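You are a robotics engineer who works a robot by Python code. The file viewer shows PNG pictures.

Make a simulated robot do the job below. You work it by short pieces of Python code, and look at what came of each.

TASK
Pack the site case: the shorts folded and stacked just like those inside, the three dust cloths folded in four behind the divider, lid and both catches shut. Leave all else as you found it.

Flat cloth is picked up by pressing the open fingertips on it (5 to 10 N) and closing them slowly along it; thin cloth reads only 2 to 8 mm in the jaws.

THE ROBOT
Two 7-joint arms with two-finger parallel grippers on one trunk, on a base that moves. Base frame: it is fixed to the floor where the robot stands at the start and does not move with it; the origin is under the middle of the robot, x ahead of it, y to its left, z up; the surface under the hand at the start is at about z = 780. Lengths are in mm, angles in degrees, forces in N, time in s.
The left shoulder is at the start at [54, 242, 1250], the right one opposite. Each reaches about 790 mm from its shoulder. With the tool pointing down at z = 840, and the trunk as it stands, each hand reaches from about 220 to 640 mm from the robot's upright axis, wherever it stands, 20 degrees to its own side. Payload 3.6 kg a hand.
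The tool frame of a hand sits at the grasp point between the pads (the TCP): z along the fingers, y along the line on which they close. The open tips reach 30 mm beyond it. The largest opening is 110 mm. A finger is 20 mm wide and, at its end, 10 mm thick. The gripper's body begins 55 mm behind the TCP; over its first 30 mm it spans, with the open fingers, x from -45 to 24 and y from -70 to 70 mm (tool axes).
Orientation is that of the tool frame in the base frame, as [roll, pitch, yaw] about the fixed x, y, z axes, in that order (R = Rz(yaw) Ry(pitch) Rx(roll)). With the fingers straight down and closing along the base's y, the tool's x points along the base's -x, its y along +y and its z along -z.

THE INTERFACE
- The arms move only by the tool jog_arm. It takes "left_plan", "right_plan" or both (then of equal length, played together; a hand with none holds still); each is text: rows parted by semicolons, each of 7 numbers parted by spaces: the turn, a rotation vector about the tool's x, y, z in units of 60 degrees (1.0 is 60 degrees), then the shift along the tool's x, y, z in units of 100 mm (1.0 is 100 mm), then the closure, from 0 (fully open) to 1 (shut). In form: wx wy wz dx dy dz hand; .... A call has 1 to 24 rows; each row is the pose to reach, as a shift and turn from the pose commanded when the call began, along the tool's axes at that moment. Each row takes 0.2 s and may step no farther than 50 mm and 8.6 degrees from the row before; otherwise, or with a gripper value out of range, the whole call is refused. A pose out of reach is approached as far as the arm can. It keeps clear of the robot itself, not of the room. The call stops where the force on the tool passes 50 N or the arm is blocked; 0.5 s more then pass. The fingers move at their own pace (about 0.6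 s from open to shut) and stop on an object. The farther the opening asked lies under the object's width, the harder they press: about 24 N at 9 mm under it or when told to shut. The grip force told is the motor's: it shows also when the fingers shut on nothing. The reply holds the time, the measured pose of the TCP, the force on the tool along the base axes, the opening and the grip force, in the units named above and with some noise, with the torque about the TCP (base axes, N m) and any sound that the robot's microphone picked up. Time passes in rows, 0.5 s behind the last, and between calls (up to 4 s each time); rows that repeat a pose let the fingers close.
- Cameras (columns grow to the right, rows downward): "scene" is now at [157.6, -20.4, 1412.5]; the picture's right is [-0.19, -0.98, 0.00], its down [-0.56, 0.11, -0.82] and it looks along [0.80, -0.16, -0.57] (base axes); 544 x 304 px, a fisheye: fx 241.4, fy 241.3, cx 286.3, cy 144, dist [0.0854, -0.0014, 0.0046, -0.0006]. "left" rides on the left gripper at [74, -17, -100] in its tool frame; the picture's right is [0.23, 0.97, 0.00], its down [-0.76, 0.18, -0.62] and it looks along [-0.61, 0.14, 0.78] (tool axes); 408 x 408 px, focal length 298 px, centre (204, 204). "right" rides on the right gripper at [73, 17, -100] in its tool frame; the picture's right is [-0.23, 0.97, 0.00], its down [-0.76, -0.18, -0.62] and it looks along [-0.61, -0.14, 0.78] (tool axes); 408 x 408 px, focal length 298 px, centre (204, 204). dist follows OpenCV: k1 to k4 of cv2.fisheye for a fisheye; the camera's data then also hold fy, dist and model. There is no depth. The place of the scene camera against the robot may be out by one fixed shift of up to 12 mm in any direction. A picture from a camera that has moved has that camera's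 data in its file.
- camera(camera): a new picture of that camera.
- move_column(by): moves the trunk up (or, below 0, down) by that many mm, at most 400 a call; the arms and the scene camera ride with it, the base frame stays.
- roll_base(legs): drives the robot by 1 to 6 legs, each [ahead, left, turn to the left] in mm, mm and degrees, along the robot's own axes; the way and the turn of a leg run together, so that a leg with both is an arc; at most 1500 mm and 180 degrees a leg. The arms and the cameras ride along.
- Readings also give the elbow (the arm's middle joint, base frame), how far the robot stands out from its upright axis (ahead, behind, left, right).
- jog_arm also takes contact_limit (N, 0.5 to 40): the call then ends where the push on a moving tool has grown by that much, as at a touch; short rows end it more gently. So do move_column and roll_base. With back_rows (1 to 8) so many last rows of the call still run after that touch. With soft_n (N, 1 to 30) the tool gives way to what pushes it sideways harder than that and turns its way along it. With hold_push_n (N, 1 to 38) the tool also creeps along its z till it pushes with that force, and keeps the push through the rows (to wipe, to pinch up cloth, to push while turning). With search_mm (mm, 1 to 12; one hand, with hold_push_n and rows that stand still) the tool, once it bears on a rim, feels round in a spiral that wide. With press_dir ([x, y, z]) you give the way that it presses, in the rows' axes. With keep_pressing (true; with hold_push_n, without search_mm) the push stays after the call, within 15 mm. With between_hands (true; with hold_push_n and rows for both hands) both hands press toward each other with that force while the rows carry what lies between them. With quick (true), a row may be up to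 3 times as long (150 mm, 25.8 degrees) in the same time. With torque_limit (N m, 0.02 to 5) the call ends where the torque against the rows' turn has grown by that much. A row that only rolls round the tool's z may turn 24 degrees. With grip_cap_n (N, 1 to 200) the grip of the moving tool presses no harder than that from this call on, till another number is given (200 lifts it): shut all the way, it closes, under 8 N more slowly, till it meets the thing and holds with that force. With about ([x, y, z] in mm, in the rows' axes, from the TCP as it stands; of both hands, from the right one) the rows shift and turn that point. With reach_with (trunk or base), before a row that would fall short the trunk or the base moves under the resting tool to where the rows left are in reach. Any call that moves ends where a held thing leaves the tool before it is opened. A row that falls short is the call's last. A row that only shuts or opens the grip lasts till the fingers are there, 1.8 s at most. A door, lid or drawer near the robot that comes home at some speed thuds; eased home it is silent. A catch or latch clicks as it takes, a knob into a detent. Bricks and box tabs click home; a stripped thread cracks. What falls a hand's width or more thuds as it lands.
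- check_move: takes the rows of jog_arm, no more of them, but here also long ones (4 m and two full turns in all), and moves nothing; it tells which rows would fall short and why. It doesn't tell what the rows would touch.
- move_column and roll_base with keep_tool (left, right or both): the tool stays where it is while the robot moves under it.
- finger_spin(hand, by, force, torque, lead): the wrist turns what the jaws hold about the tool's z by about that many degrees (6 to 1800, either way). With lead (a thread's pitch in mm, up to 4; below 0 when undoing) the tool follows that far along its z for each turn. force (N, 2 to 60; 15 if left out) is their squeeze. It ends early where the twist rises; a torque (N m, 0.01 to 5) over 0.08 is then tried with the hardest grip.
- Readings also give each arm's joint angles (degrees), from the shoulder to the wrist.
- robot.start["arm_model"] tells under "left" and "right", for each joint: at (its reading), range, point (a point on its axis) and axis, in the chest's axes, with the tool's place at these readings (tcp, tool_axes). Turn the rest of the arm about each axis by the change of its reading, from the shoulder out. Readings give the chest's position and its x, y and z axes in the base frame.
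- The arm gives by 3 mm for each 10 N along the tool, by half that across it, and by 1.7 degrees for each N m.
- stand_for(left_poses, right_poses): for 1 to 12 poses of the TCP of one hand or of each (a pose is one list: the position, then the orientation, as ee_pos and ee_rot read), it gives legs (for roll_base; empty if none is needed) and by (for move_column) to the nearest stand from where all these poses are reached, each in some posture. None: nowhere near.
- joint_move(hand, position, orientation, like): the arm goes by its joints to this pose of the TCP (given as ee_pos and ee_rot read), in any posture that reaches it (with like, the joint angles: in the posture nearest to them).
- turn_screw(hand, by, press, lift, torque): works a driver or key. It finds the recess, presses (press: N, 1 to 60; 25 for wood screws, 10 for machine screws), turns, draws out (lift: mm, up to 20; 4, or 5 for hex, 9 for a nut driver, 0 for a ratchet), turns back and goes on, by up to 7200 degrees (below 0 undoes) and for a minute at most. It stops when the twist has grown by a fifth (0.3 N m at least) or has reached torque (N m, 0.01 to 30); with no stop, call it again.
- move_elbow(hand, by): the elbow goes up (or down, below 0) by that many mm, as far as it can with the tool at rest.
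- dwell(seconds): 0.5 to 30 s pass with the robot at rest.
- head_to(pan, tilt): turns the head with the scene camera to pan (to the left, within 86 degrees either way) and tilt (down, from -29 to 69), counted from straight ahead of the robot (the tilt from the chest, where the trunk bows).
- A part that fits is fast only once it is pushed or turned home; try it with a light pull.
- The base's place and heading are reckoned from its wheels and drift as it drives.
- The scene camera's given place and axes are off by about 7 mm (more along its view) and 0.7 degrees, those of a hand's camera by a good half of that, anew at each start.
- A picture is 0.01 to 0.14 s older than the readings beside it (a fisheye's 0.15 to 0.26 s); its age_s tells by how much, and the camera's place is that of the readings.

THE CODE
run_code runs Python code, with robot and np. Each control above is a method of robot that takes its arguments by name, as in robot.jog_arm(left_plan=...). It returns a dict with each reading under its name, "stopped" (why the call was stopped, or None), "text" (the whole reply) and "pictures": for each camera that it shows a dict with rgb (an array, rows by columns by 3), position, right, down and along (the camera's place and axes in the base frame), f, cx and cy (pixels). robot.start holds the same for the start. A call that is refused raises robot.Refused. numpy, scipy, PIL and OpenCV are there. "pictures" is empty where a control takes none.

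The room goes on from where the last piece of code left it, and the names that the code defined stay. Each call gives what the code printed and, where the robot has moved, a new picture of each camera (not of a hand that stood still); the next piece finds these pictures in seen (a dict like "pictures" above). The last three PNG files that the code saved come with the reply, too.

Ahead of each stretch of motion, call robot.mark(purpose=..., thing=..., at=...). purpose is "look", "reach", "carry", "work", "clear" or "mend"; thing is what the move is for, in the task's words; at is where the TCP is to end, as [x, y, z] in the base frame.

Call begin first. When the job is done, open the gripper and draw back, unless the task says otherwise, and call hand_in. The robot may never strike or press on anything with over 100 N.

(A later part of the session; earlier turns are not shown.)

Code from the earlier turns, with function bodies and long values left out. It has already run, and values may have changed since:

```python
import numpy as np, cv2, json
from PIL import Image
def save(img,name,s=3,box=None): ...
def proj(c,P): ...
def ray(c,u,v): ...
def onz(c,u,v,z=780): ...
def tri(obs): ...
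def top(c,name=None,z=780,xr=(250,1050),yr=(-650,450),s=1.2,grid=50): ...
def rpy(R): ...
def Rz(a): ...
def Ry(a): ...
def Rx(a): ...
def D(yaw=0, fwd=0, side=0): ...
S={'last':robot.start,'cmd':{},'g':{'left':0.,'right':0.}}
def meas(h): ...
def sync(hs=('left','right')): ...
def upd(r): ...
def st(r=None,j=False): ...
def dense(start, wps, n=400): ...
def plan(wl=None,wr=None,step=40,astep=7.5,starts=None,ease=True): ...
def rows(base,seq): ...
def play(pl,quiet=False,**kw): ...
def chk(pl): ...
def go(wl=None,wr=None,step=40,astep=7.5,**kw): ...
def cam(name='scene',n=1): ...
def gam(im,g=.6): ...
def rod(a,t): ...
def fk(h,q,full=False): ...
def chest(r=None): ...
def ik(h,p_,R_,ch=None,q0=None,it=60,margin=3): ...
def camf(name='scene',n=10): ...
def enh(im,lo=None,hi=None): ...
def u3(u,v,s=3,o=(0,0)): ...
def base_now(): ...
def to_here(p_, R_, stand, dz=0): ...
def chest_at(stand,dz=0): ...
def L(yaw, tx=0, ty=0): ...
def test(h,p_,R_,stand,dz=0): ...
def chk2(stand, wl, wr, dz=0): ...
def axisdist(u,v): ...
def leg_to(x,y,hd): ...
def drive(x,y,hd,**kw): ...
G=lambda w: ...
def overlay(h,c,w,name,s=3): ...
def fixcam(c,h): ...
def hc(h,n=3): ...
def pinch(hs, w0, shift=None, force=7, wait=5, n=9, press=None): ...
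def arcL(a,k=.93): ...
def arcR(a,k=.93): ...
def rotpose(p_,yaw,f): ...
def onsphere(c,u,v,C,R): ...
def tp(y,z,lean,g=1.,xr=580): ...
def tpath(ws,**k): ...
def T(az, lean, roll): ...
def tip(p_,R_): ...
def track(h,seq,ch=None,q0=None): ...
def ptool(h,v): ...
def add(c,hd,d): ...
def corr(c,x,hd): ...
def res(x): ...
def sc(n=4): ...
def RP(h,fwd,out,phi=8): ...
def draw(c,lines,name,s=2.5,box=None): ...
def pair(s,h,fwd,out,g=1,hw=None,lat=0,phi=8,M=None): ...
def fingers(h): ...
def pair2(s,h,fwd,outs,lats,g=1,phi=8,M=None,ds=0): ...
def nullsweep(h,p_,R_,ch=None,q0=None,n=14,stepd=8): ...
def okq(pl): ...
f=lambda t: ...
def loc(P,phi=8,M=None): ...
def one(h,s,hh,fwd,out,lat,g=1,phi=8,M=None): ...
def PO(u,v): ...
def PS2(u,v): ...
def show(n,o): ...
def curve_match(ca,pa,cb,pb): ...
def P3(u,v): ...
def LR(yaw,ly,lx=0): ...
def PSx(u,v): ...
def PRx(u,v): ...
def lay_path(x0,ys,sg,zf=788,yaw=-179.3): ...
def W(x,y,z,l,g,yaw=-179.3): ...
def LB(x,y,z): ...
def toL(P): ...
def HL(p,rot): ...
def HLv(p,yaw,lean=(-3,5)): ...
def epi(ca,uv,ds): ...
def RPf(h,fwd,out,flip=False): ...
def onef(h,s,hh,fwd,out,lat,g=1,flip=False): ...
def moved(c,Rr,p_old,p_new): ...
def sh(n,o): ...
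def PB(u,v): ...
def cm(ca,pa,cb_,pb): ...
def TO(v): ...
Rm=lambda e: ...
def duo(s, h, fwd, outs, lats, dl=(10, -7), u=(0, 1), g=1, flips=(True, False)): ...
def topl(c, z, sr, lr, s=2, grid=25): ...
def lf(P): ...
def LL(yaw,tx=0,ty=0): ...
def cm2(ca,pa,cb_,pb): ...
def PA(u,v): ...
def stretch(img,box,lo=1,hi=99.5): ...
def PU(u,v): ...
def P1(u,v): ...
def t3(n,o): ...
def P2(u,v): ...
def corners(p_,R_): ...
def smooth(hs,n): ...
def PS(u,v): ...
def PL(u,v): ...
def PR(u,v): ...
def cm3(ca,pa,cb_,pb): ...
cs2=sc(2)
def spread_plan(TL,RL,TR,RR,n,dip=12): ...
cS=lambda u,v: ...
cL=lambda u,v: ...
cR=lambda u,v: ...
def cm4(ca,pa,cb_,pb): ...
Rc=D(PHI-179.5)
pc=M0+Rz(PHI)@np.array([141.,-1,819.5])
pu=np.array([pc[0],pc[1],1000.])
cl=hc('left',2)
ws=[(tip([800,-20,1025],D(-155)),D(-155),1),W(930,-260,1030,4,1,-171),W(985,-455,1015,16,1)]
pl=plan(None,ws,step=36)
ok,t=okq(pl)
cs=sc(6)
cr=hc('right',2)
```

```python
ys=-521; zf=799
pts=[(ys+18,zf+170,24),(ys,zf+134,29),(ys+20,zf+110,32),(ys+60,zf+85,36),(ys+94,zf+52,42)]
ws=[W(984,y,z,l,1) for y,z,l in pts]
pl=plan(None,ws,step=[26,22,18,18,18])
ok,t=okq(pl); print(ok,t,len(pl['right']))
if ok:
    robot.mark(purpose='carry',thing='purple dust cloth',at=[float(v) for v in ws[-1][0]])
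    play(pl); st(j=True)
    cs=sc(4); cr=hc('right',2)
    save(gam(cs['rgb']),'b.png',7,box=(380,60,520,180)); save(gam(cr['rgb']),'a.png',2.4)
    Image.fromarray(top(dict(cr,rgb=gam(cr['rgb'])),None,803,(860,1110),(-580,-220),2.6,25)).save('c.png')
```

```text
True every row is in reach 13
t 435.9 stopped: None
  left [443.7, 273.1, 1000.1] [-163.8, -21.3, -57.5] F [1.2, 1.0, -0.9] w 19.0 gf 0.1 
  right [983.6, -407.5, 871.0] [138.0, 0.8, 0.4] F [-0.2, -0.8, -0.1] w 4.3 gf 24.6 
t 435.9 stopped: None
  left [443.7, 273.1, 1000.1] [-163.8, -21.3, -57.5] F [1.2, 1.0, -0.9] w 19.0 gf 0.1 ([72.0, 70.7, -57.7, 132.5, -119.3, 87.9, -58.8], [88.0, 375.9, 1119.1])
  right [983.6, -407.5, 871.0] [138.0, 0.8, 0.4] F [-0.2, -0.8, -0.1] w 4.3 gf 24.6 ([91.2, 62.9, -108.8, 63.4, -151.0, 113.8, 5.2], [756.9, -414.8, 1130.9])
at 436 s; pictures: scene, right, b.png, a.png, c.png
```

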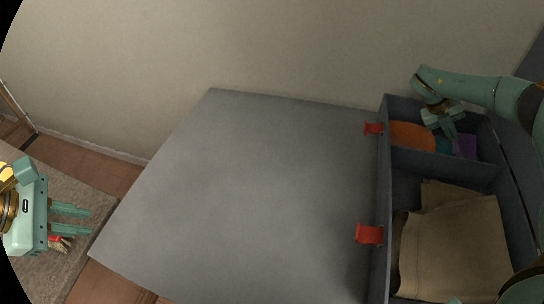

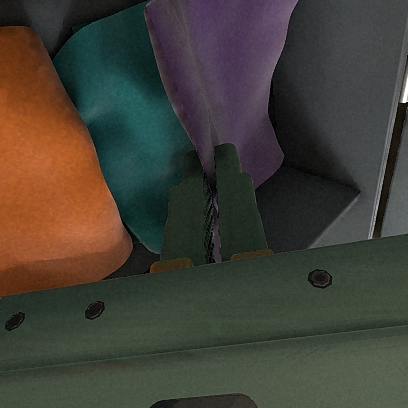

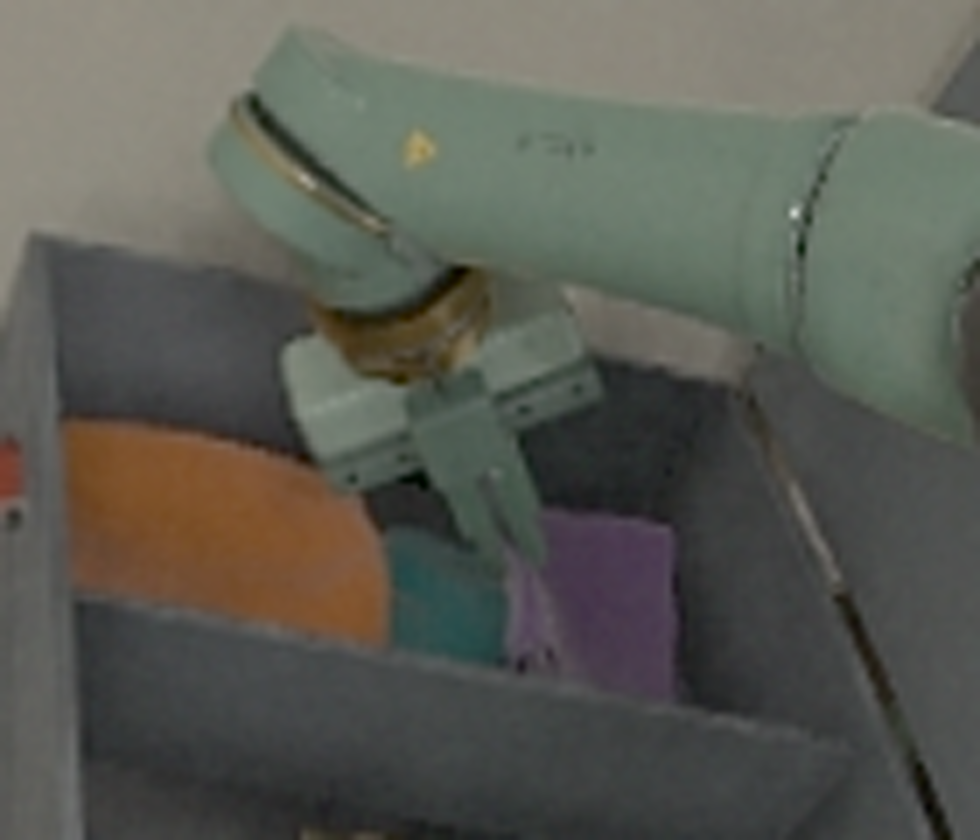

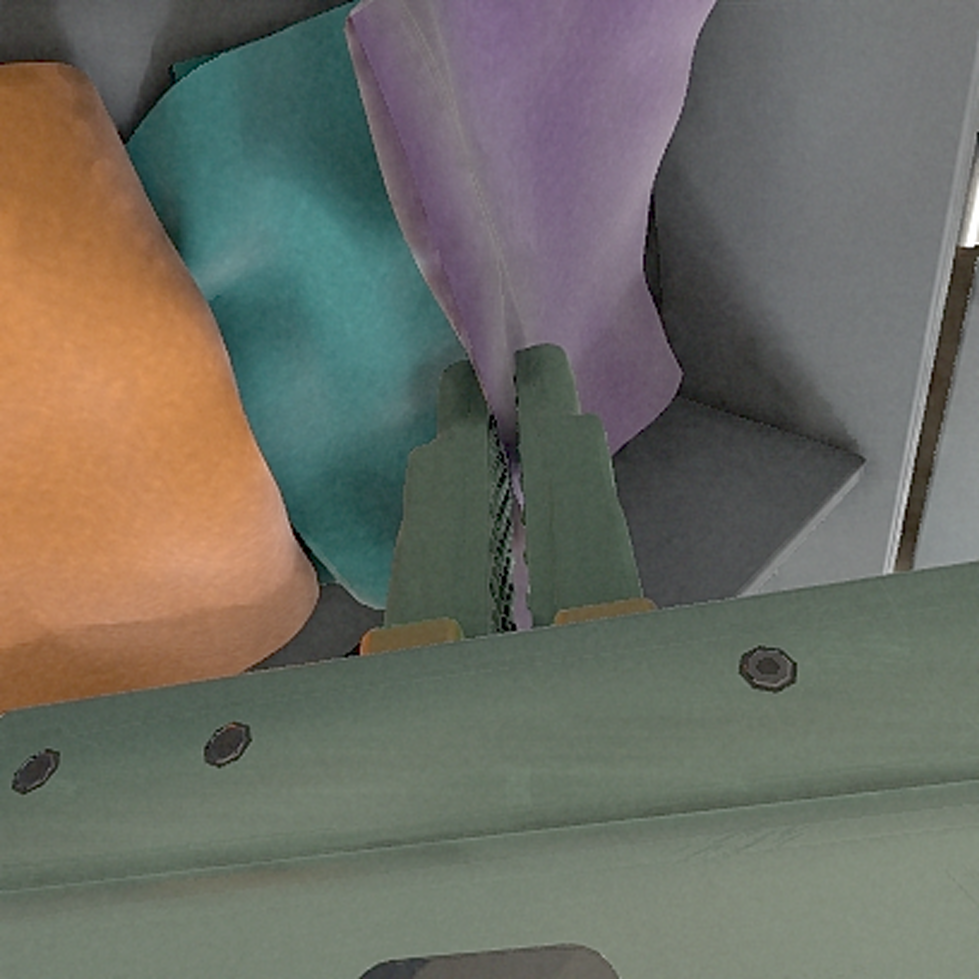

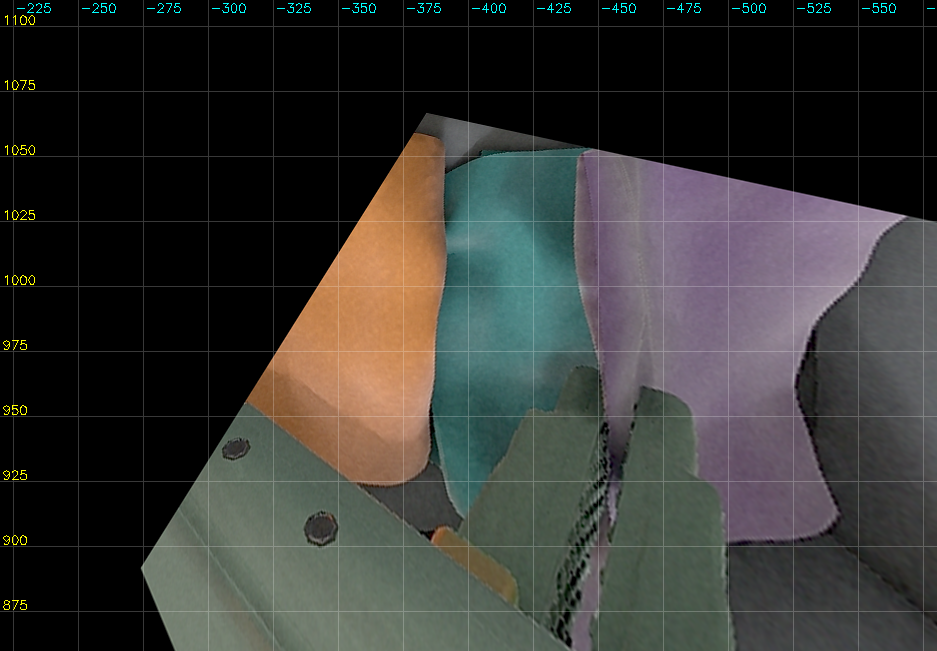

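```python
ws=[W(984,-403,828,46,1)]
pl=plan(None,ws,step=14)
ok,t=okq(pl); print(ok,t,len(pl['right']))
if ok:
    robot.mark(purpose='carry',thing='purple dust cloth',at=[float(v) for v in ws[-1][0]])
    play(pl,contact_limit=7)
    cs=sc(4); cr=hc('right',2)
    save(gam(cs['rgb']),'b.png',7,box=(380,60,520,180)); save(gam(cr['rgb']),'a.png',2.4)
    Image.fromarray(top(dict(cr,rgb=gam(cr['rgb'])),None,805,(860,1110),(-580,-220),2.6,25)).save('c.png')
```

```text
True every row is in reach 4
t 437.7 stopped: None
  left [443.7, 273.1, 1000.0] [-163.8, -21.3, -57.5] F [1.3, 0.9, -0.8] w 19.0 gf 0.0 
  right [983.6, -382.2, 847.1] [133.8, 0.8, 0.4] F [0.0, -1.0, -0.3] w 4.3 gf 24.3
at 438 s; pictures: scene, right, b.png, a.png, c.png
```

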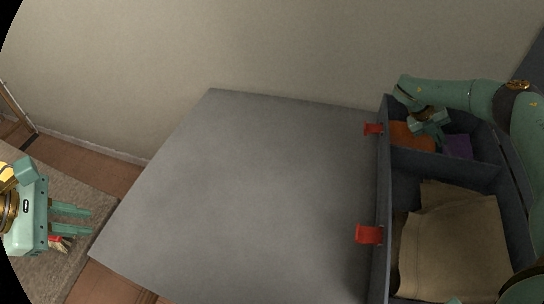

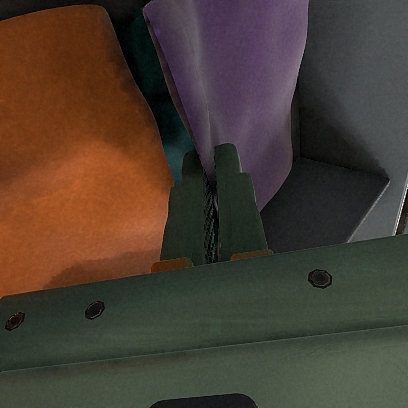

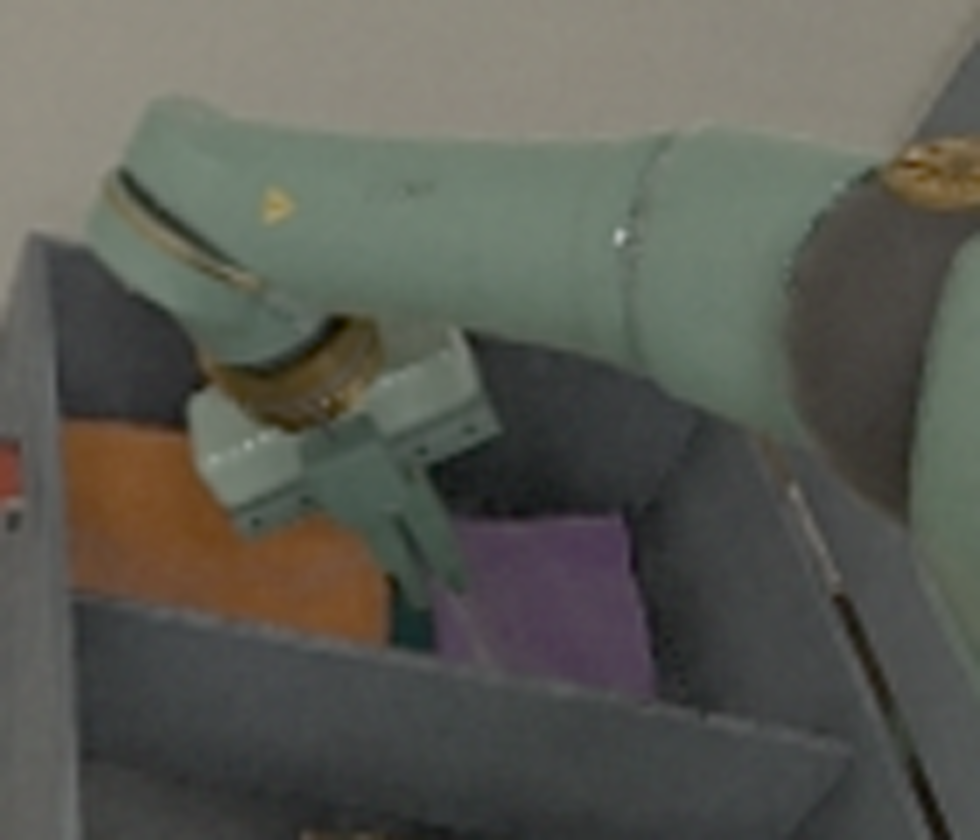

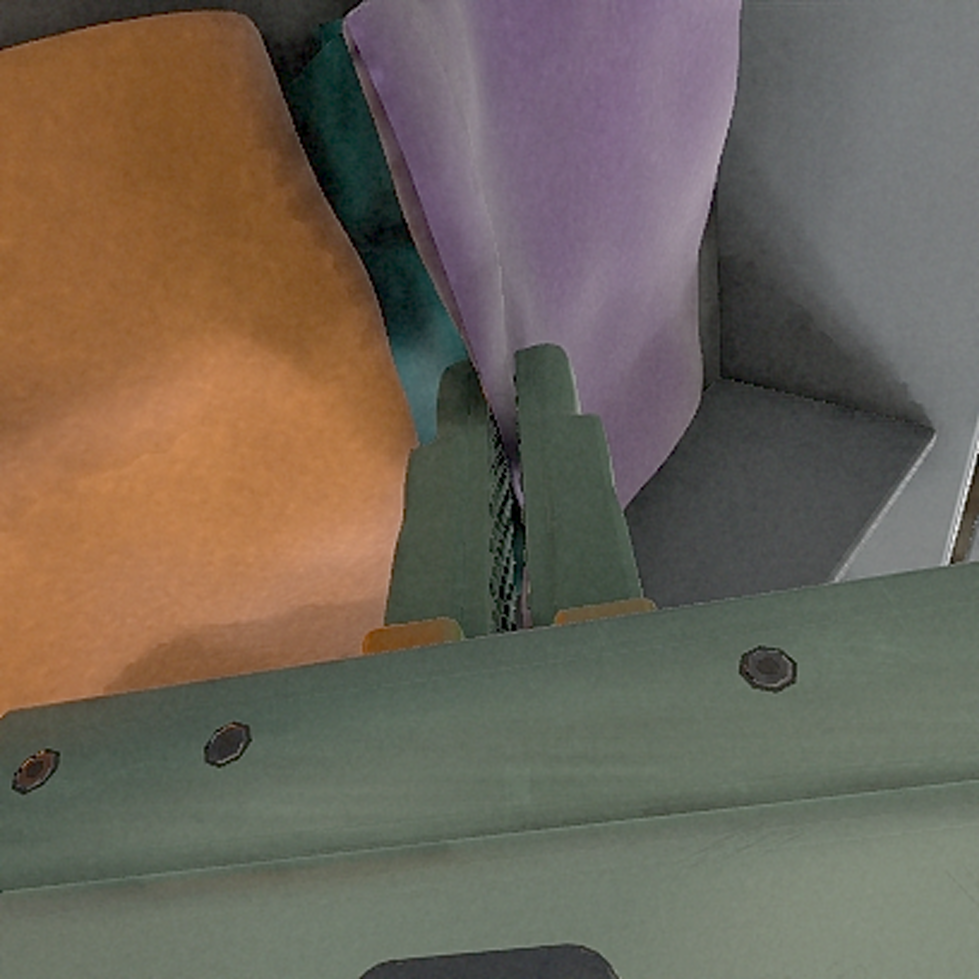

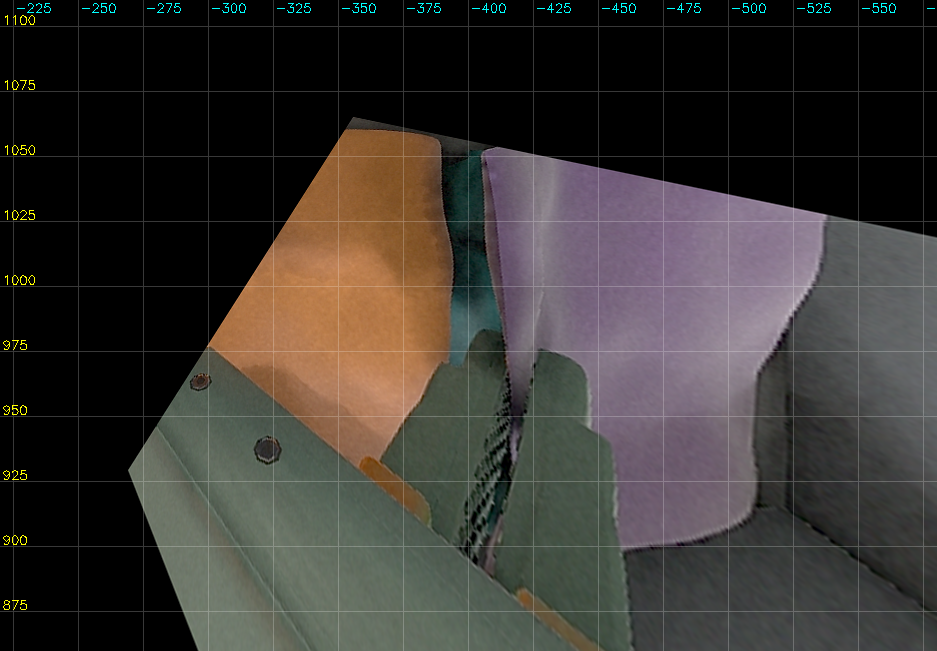

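```python
p0,R0_=S['cmd']['right']
w0=(p0,R0_,G(19))
ws=[W(984,-384,848,42,G(19)),W(984,-372,880,30,G(19)),W(984,-385,950,12,G(17))]
p2=plan(None,ws,step=[13,20,30],starts={'right':w0})
pl={'right':[w0,w0]+p2['right']}
ok,t=okq(pl); print(ok,t,len(pl['right']))
if ok:
    robot.mark(purpose='clear',thing='purple dust cloth',at=[float(v) for v in ws[-1][0]])
    play(pl)
    cs=sc(4); cr=hc('right',2)
    save(gam(cs['rgb']),'b.png',7,box=(380,60,520,180)); save(gam(cr['rgb']),'a.png',2.4)
    Image.fromarray(top(dict(cr,rgb=gam(cr['rgb'])),None,810,(860,1110),(-580,-220),2.6,25)).save('c.png')
```

```text
True every row is in reach 10
t 440.6 stopped: None
  left [443.5, 273.2, 999.9] [-163.8, -21.3, -57.5] F [1.4, 0.9, -1.2] w 19.0 gf 0.0 
  right [983.8, -378.8, 977.4] [167.9, 0.1, 0.9] F [0.0, -0.4, 0.4] w 16.3 gf 0.0
at 441 s; pictures: scene, right, b.png, a.png, c.png
```

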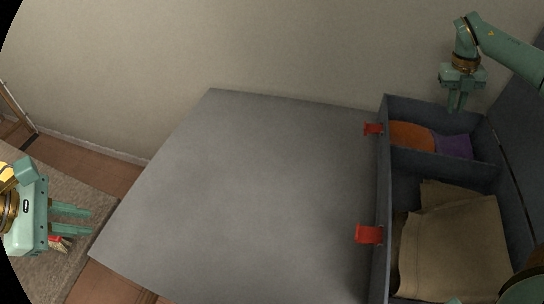

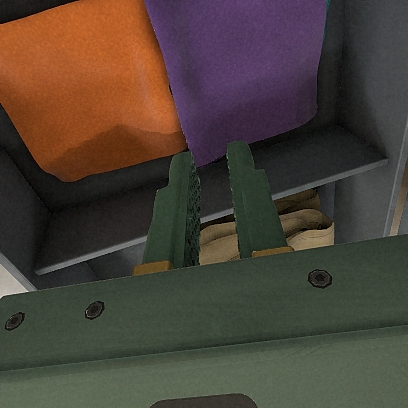

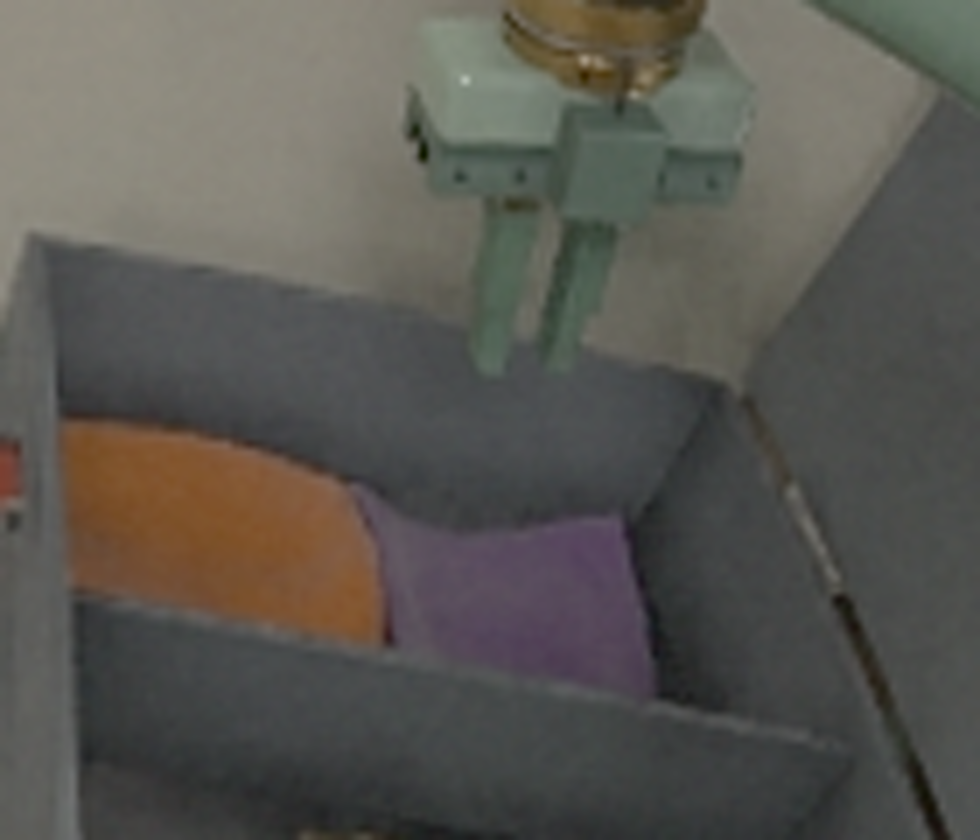

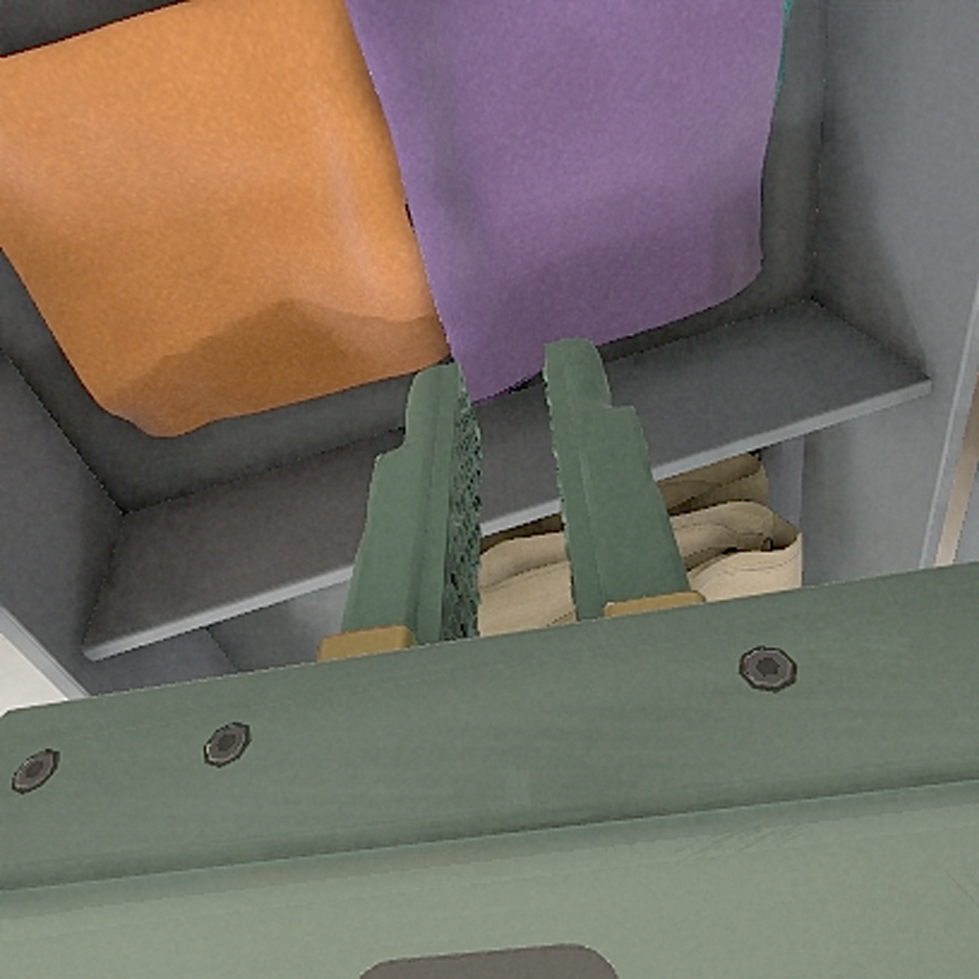

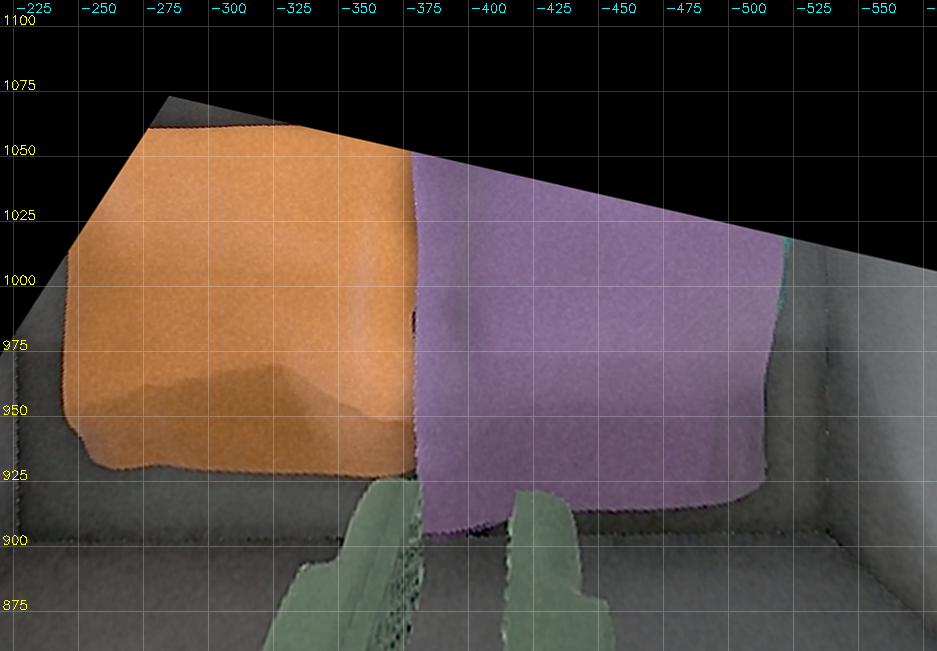

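```python
def onx(c,u,v,x):
    r=ray(c,u,v); o=np.asarray(c['position']); return o+r*(x-o[0])/r[0]
cS=lambda u,v:(cs,380+(u+.5)/7-.5,60+(v+.5)/7-.5)
print('orange far edge');
for q in [(65,422),(130,422),(200,432),(270,455),(335,478)]: print(q,onx(*cS(*q),1058).round())
print('purple far edge')
for q in [(350,483),(400,512),(460,533),(540,525),(620,515)]: print(q,onx(*cS(*q),1055).round())
print('far wall foot?',onx(*cS(635,520),1092).round(),'rim',onx(*cS(35,235),1098).round(),onx(*cS(720,385),1095).round())
cs2=sc(10); save(stretch(cs2['rgb'][60:180,380:520]) if 'stretch' in globals() else cs2['rgb'],'b.png',7)
```

```text
orange far edge
(65, 422) [1058. -246.  813.]
(130, 422) [1058. -276.  821.]
(200, 432) [1058. -309.  823.]
(270, 455) [1058. -345.  818.]
(335, 478) [1058. -380.  813.]
purple far edge
(350, 483) [1055. -387.  814.]
(400, 512) [1055. -417.  803.]
(460, 533) [1055. -451.  798.]
(540, 525) [1055. -487.  813.]
(620, 515) [1055. -523.  830.]
far wall foot? [1092. -557.  801.] rim [1098. -214.  885.] [1095. -560.  888.]
Traceback (most recent call last):
  File "code222", line 9, in <module>
    cs2=sc(10); save(stretch(cs2['rgb'][60:180,380:520]) if 'stretch' in globals() else cs2['rgb'],'b.png',7)
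                     ~~~~~~~^^^^^^^^^^^^^^^^^^^^^^^^^^^^
TypeError: stretch() missing 1 required positional argument: 'box'
at 441 s; pictures: none, as the robot has not moved
```

```python
Rk=L(-179.3,-18,8); w=(tip([1005,-440,965],Rk),Rk,G(16))
pl=plan(None,[w],step=30); ok,t=okq(pl); print(ok,t,len(pl['right']))
if ok:
    robot.mark(purpose='look',thing='purple dust cloth',at=[float(v) for v in w[0]])
    play(pl)
    cs=sc(8); cr=hc('right',4)
    save(gam(cs['rgb']),'b.png',10,box=(415,105,500,175)); save(gam(cr['rgb']),'a.png',3,box=(0,0,408,270))
    Image.fromarray(top(dict(cr,rgb=gam(cr['rgb'])),None,810,(860,1110),(-580,-220),2.6,25)).save('c.png')
```

```text
True every row is in reach 4
t 442.0 stopped: None
  left [443.5, 273.1, 1000.0] [-163.8, -21.3, -57.5] F [1.1, 1.0, -0.7] w 19.0 gf 0.0 
  right [995.8, -436.0, 992.0] [171.5, -17.5, 1.8] F [-0.3, -0.8, 0.1] w 16.3 gf 0.0
at 442 s; pictures: scene, right, b.png, a.png, c.png
```

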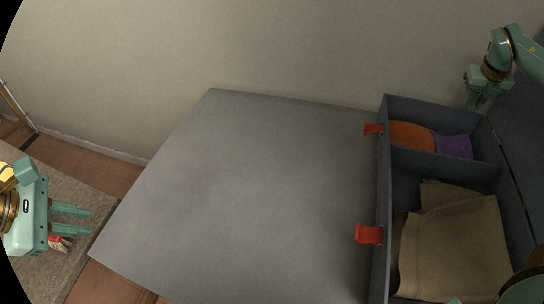

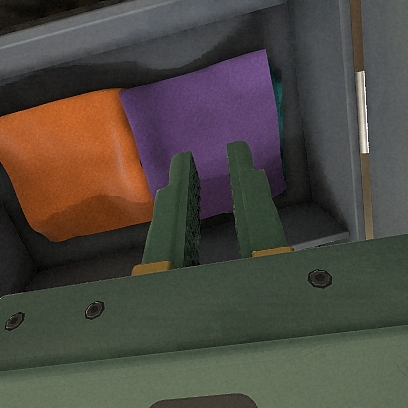

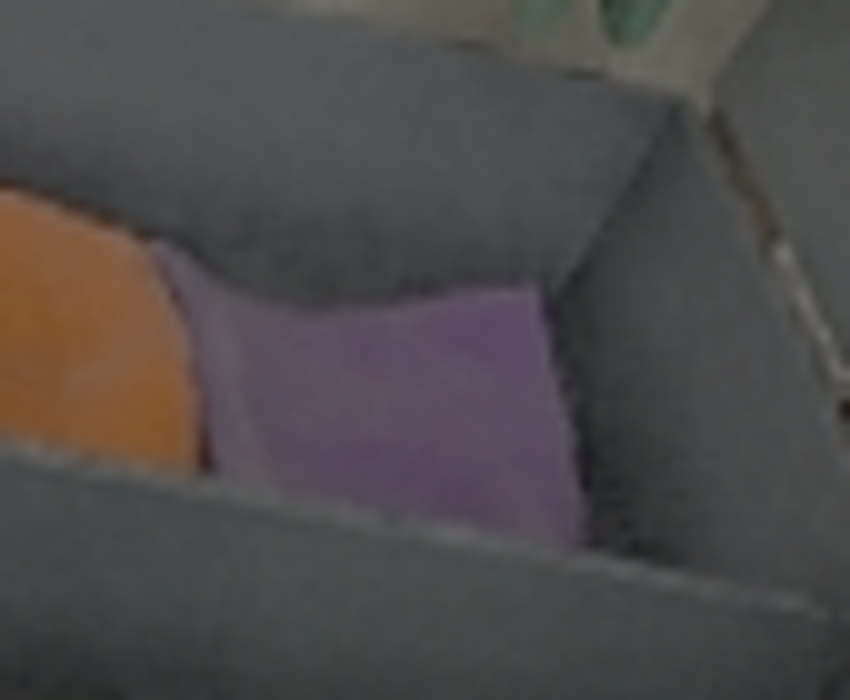

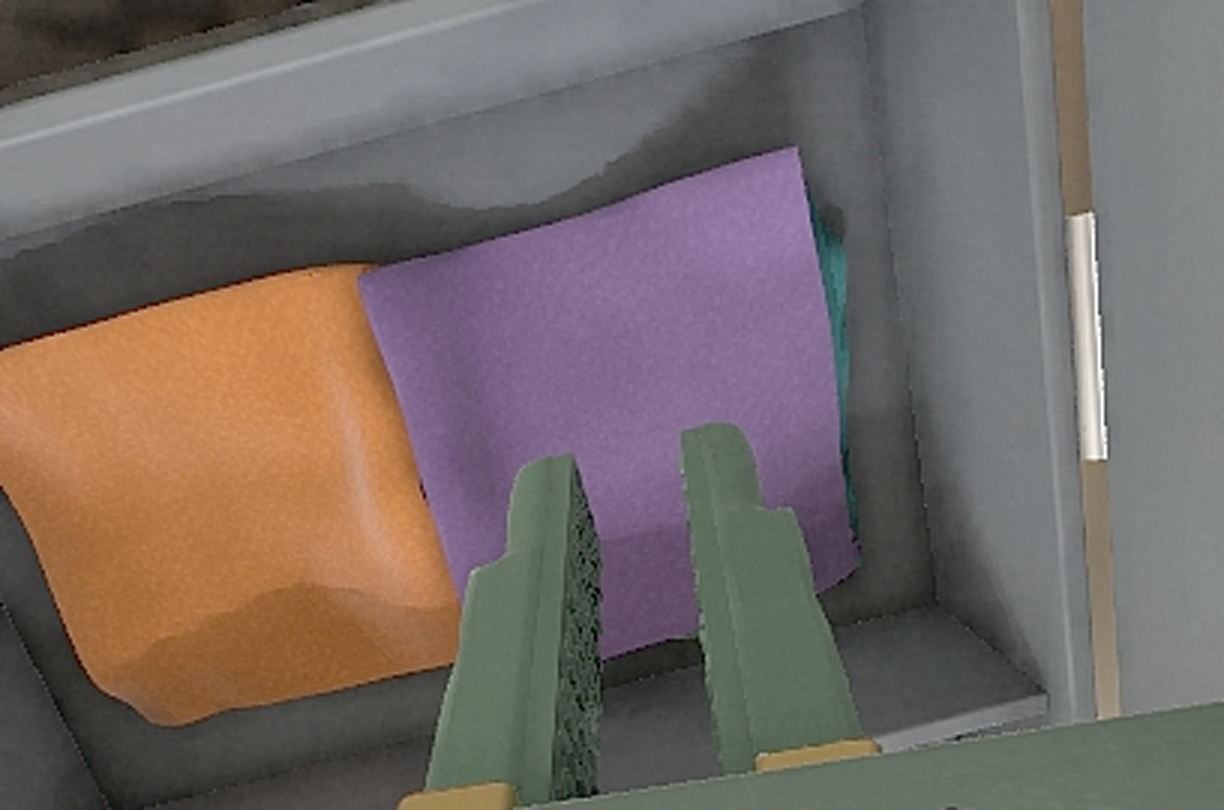

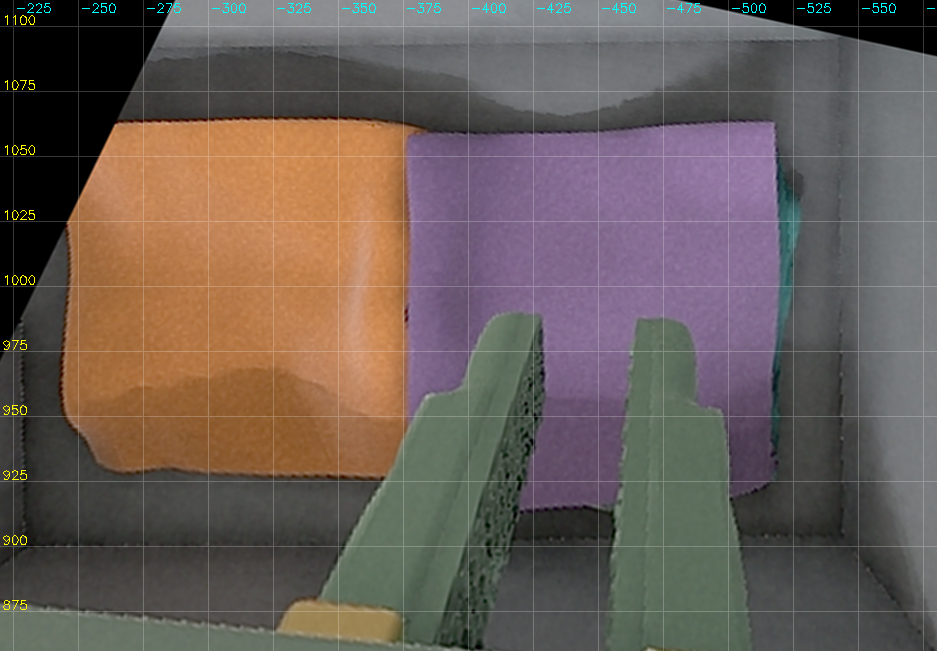

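```python
cS=lambda u,v:(cs,415+(u+.5)/10-.5,105+(v+.5)/10-.5); cR=lambda u,v:(cr,(u+.5)/3-.5,(v+.5)/3-.5)
print('corner',tri([cS(540,288),cR(797,148)]))
cm2(cS,[(545,310),(555,360),(568,410),(580,460),(584,500),(580,540)],cR,[(797,148),(808,200),(825,290),(838,380),(843,470),(853,540),(857,570)])
print('far edge'); cm2(cS,[(160,243),(230,295),(320,315),(400,305),(470,292)],cR,[(360,275),(450,252),(560,222),(660,187),(740,160),(797,148)])
# earlier left picture: teal hump
pl_=np.array([722.8,183.9,993.7]); Rl_=Rm([176.9,-82.2,-68.8]); c0=hc('left',1); pm,Rm0=meas('left')
Q=Rl_@Rm0.T; cold=dict(c0,position=pl_+Q@(np.array(c0['position'])-pm),**{k:Q@np.array(c0[k]) for k in('right','down','along')})
for q in [(350,95),(385,73),(415,88),(435,108)]:
    r_=ray(cold,q[0]/2.2,q[1]/2.2); o=cold['position']; print(q,[(o+r_*(y-o[1])/r_[1]).round() for y in(-400,-525)])
save(gam(cr['rgb']),'a.png',8,box=(230,35,320,150))
for h in ('right',):
    for j in robot.start['arm_model'][h]['joints'] if 'joints' in robot.start['arm_model'][h] else [robot.start['arm_model'][h]]: print(j)
```

```text
corner (array([1058.29542716, -519.02886684,  827.38250173]), [array([-1.9, -0.6]), array([7.4, 1.8])])
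(545, 310) [1026. -511.  843.] 0.1
(555, 360) [1008. -512.  838.] 0.0
(568, 410) [ 987. -512.  836.] 0.0
(580, 460) [ 965. -510.  836.] 0.0
(584, 500) [ 954. -511.  831.] 0.0
(580, 540) [ 947. -514.  821.] 0.1
far edge
(160, 243) [1058. -392.  811.] 0.3
(230, 295) [1059. -425.  795.] 0.5
(320, 315) [1062. -460.  793.] 0.1
(400, 305) [1063. -486.  803.] 0.2
(470, 292) [1063. -507.  815.] 0.1
(350, 95) [array([ 999., -400.,  828.]), array([1053., -525.,  780.])]
(385, 73) [array([ 965., -400.,  860.]), array([1013., -525.,  819.])]
(415, 88) [array([ 932., -400.,  857.]), array([ 973., -525.,  815.])]
(435, 108) [array([ 908., -400.,  846.]), array([ 944., -525.,  802.])]
{'at': [91.85, 52.15, -100.71, 115.66, -126.56, 94.01, -143.72], 'range': [[-66.0, 170.0], [-23.0, 147.0], [-147.0, 147.0], [2.0, 144.0], [-164.0, 164.0], [-164.0, 164.0], [-172.0, 172.0]], 'point': [[19.4, -173.6, 0.2], [19.4, -241.6, 0.2], [76.8, -315.5, 2.1], [233.5, -470.4, 1.8], [299.9, -401.9, -13.8], [385.9, -228.6, -43.8], [391.5, -228.5, -98.5]], 'axis': [[0.0, -1.0, 0.0001], [0.0327, -0.0001, -0.9995], [0.6133, -0.7896, 0.0201], [0.1145, 0.1141, 0.9868], [0.4388, 0.8854, -0.1533], [-0.4594, 0.6974, -0.5501], [0.1026, 0.0002, -0.9947]], 'slides': [False, False, False, False, False, False, False], 'tcp': [405.4, -228.5, -232.8], 'tool_axes': [[-0.9947, -0.0015, -0.1026], [-0.0016, 1.0, 0.0001], [0.1026, 0.0002, -0.9947]]}
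at 442 s; pictures: a.png
```

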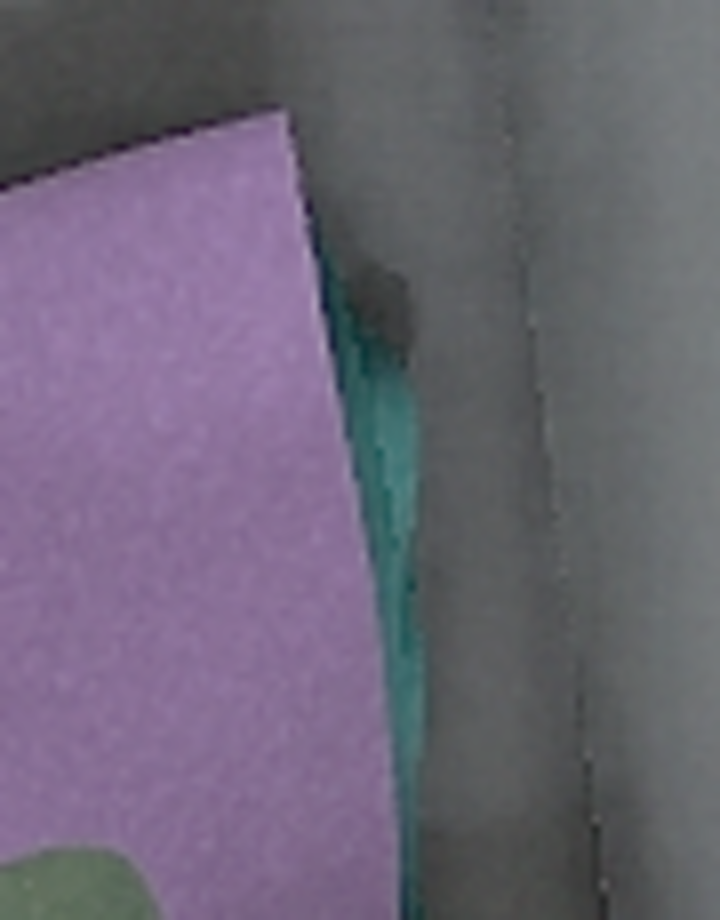

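```python
Rp=L(-179.3,-6,14); wa=(tip([1003,-497,846],Rp),Rp,G(14)); wb=(tip([1003,-497,793],Rp),Rp,G(14))
pl=plan(None,[wa],step=32); ok,t=okq(pl); print(ok,t,len(pl['right']))
if ok:
    robot.mark(purpose='work',thing='dust cloths',at=[float(v) for v in wb[0]])
    play(pl,quiet=True)
    play(plan(None,[wb],step=12,ease=False),contact_limit=4)
    print('tip',ptool('right',[0,0,30]).round(1))
    cs=sc(4); cr=hc('right',2)
    save(gam(cs['rgb']),'b.png',10,box=(415,105,500,175)); save(gam(cr['rgb']),'a.png',3,box=(0,0,408,270))
```

```text
True every row is in reach 6
!! right off by 7.3 0.2
t 446.4 stopped: stopped in row 5 (right hand): the force on the tool changed by as much as was asked; the commanded pose now lies on the row's line, as far along as the tool got
  left [443.2, 273.1, 1000.0] [-163.8, -21.4, -57.5] F [1.2, 0.8, -0.7] w 19.0 gf 0.0 
  right [998.5, -490.7, 829.1] [165.8, -5.7, 1.6] F [-0.5, -0.7, 2.7] w 13.1 gf 0.1 
tip [1001.6 -498.   800.2]
at 446 s; pictures: scene, right, b.png, a.png
```

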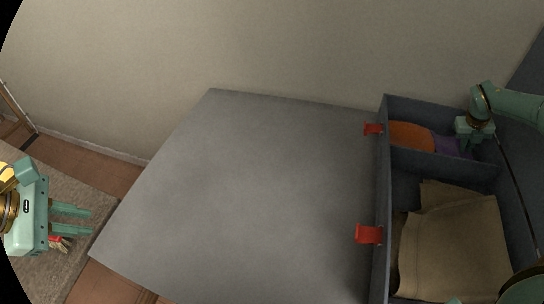

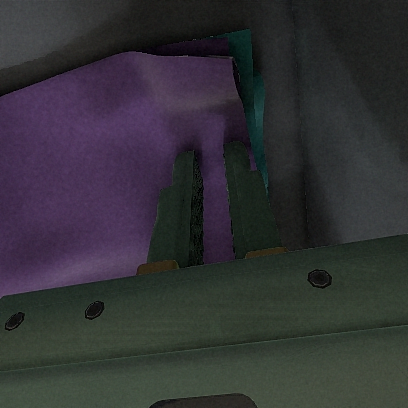

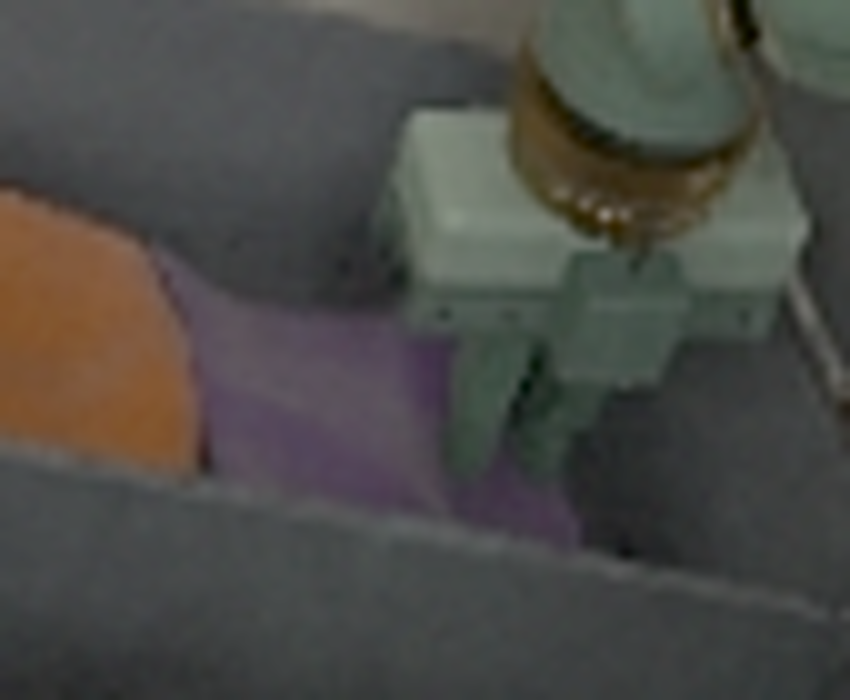

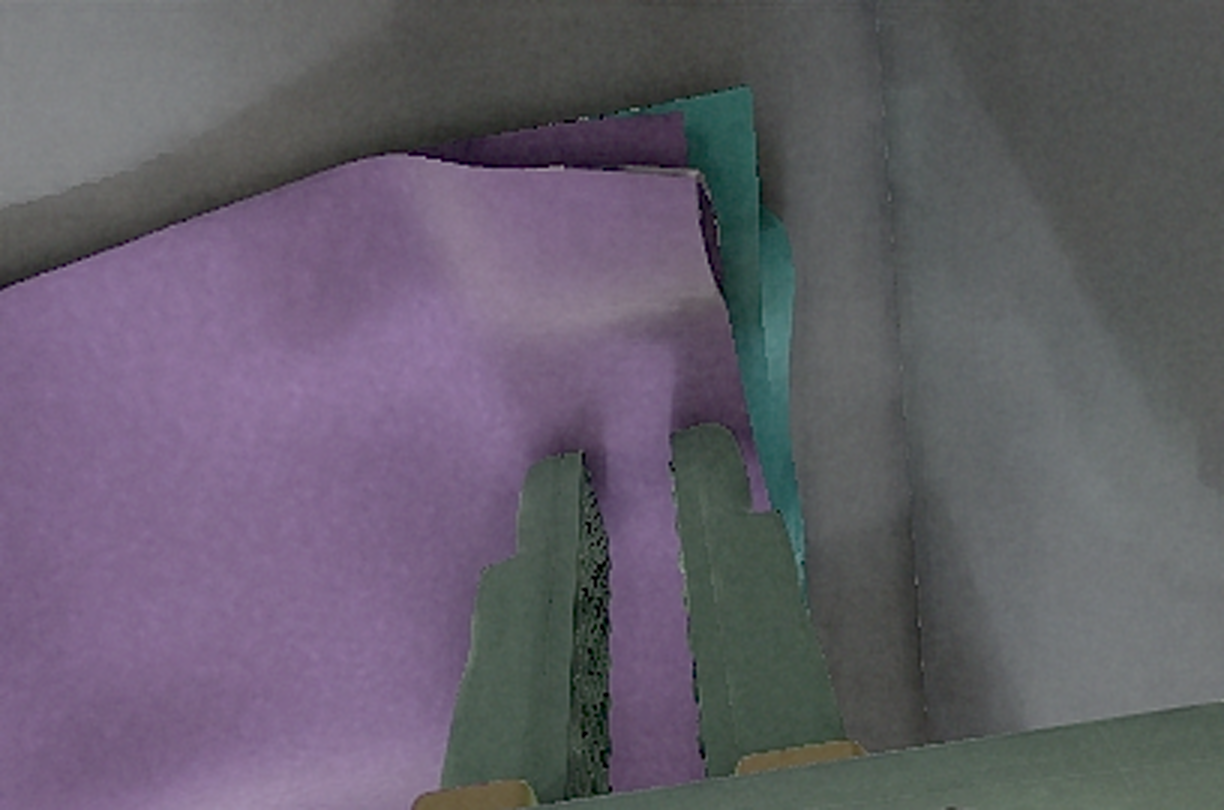

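```python
Ro=L(-179.3,-16,0)
ws=[(tip([1002,-494,850],Rp),Rp,G(14)),(tip([1020,-400,880],L(-179.3,-12,6)),L(-179.3,-12,6),G(20)),(tip([1040,-312,862],Ro),Ro,G(30))]
pl=plan(None,ws,step=[20,36,32]); ok,t=okq(pl); print(ok,t,len(pl['right']))
for p_,R_,g in pl['right'][::2]: print((p_+R_@np.array([96,17,-100])).round(),end=' ')
if ok:
    robot.mark(purpose='reach',thing='orange dust cloth',at=[float(v) for v in ws[-1][0]])
    play(pl)
    cs=sc(6); cr=hc('right',3)
    save(gam(cs['rgb']),'b.png',9,box=(385,100,500,175)); save(gam(cr['rgb']),'a.png',3,box=(0,0,408,270))
```

```text
True every row is in reach 9
[1084. -480.  952.] [1084. -477.  989.] [1085. -424. 1023.] [1091. -366. 1027.] [1097. -328. 1013.] t 448.7 stopped: None
  left [443.7, 273.0, 1000.1] [-163.8, -21.3, -57.5] F [1.4, 1.2, -0.8] w 19.0 gf 0.0 
  right [1033.5, -311.7, 889.4] [179.4, -16.1, 0.5] F [-0.6, -0.5, 0.0] w 28.2 gf 0.1
at 449 s; pictures: scene, right, b.png, a.png
```

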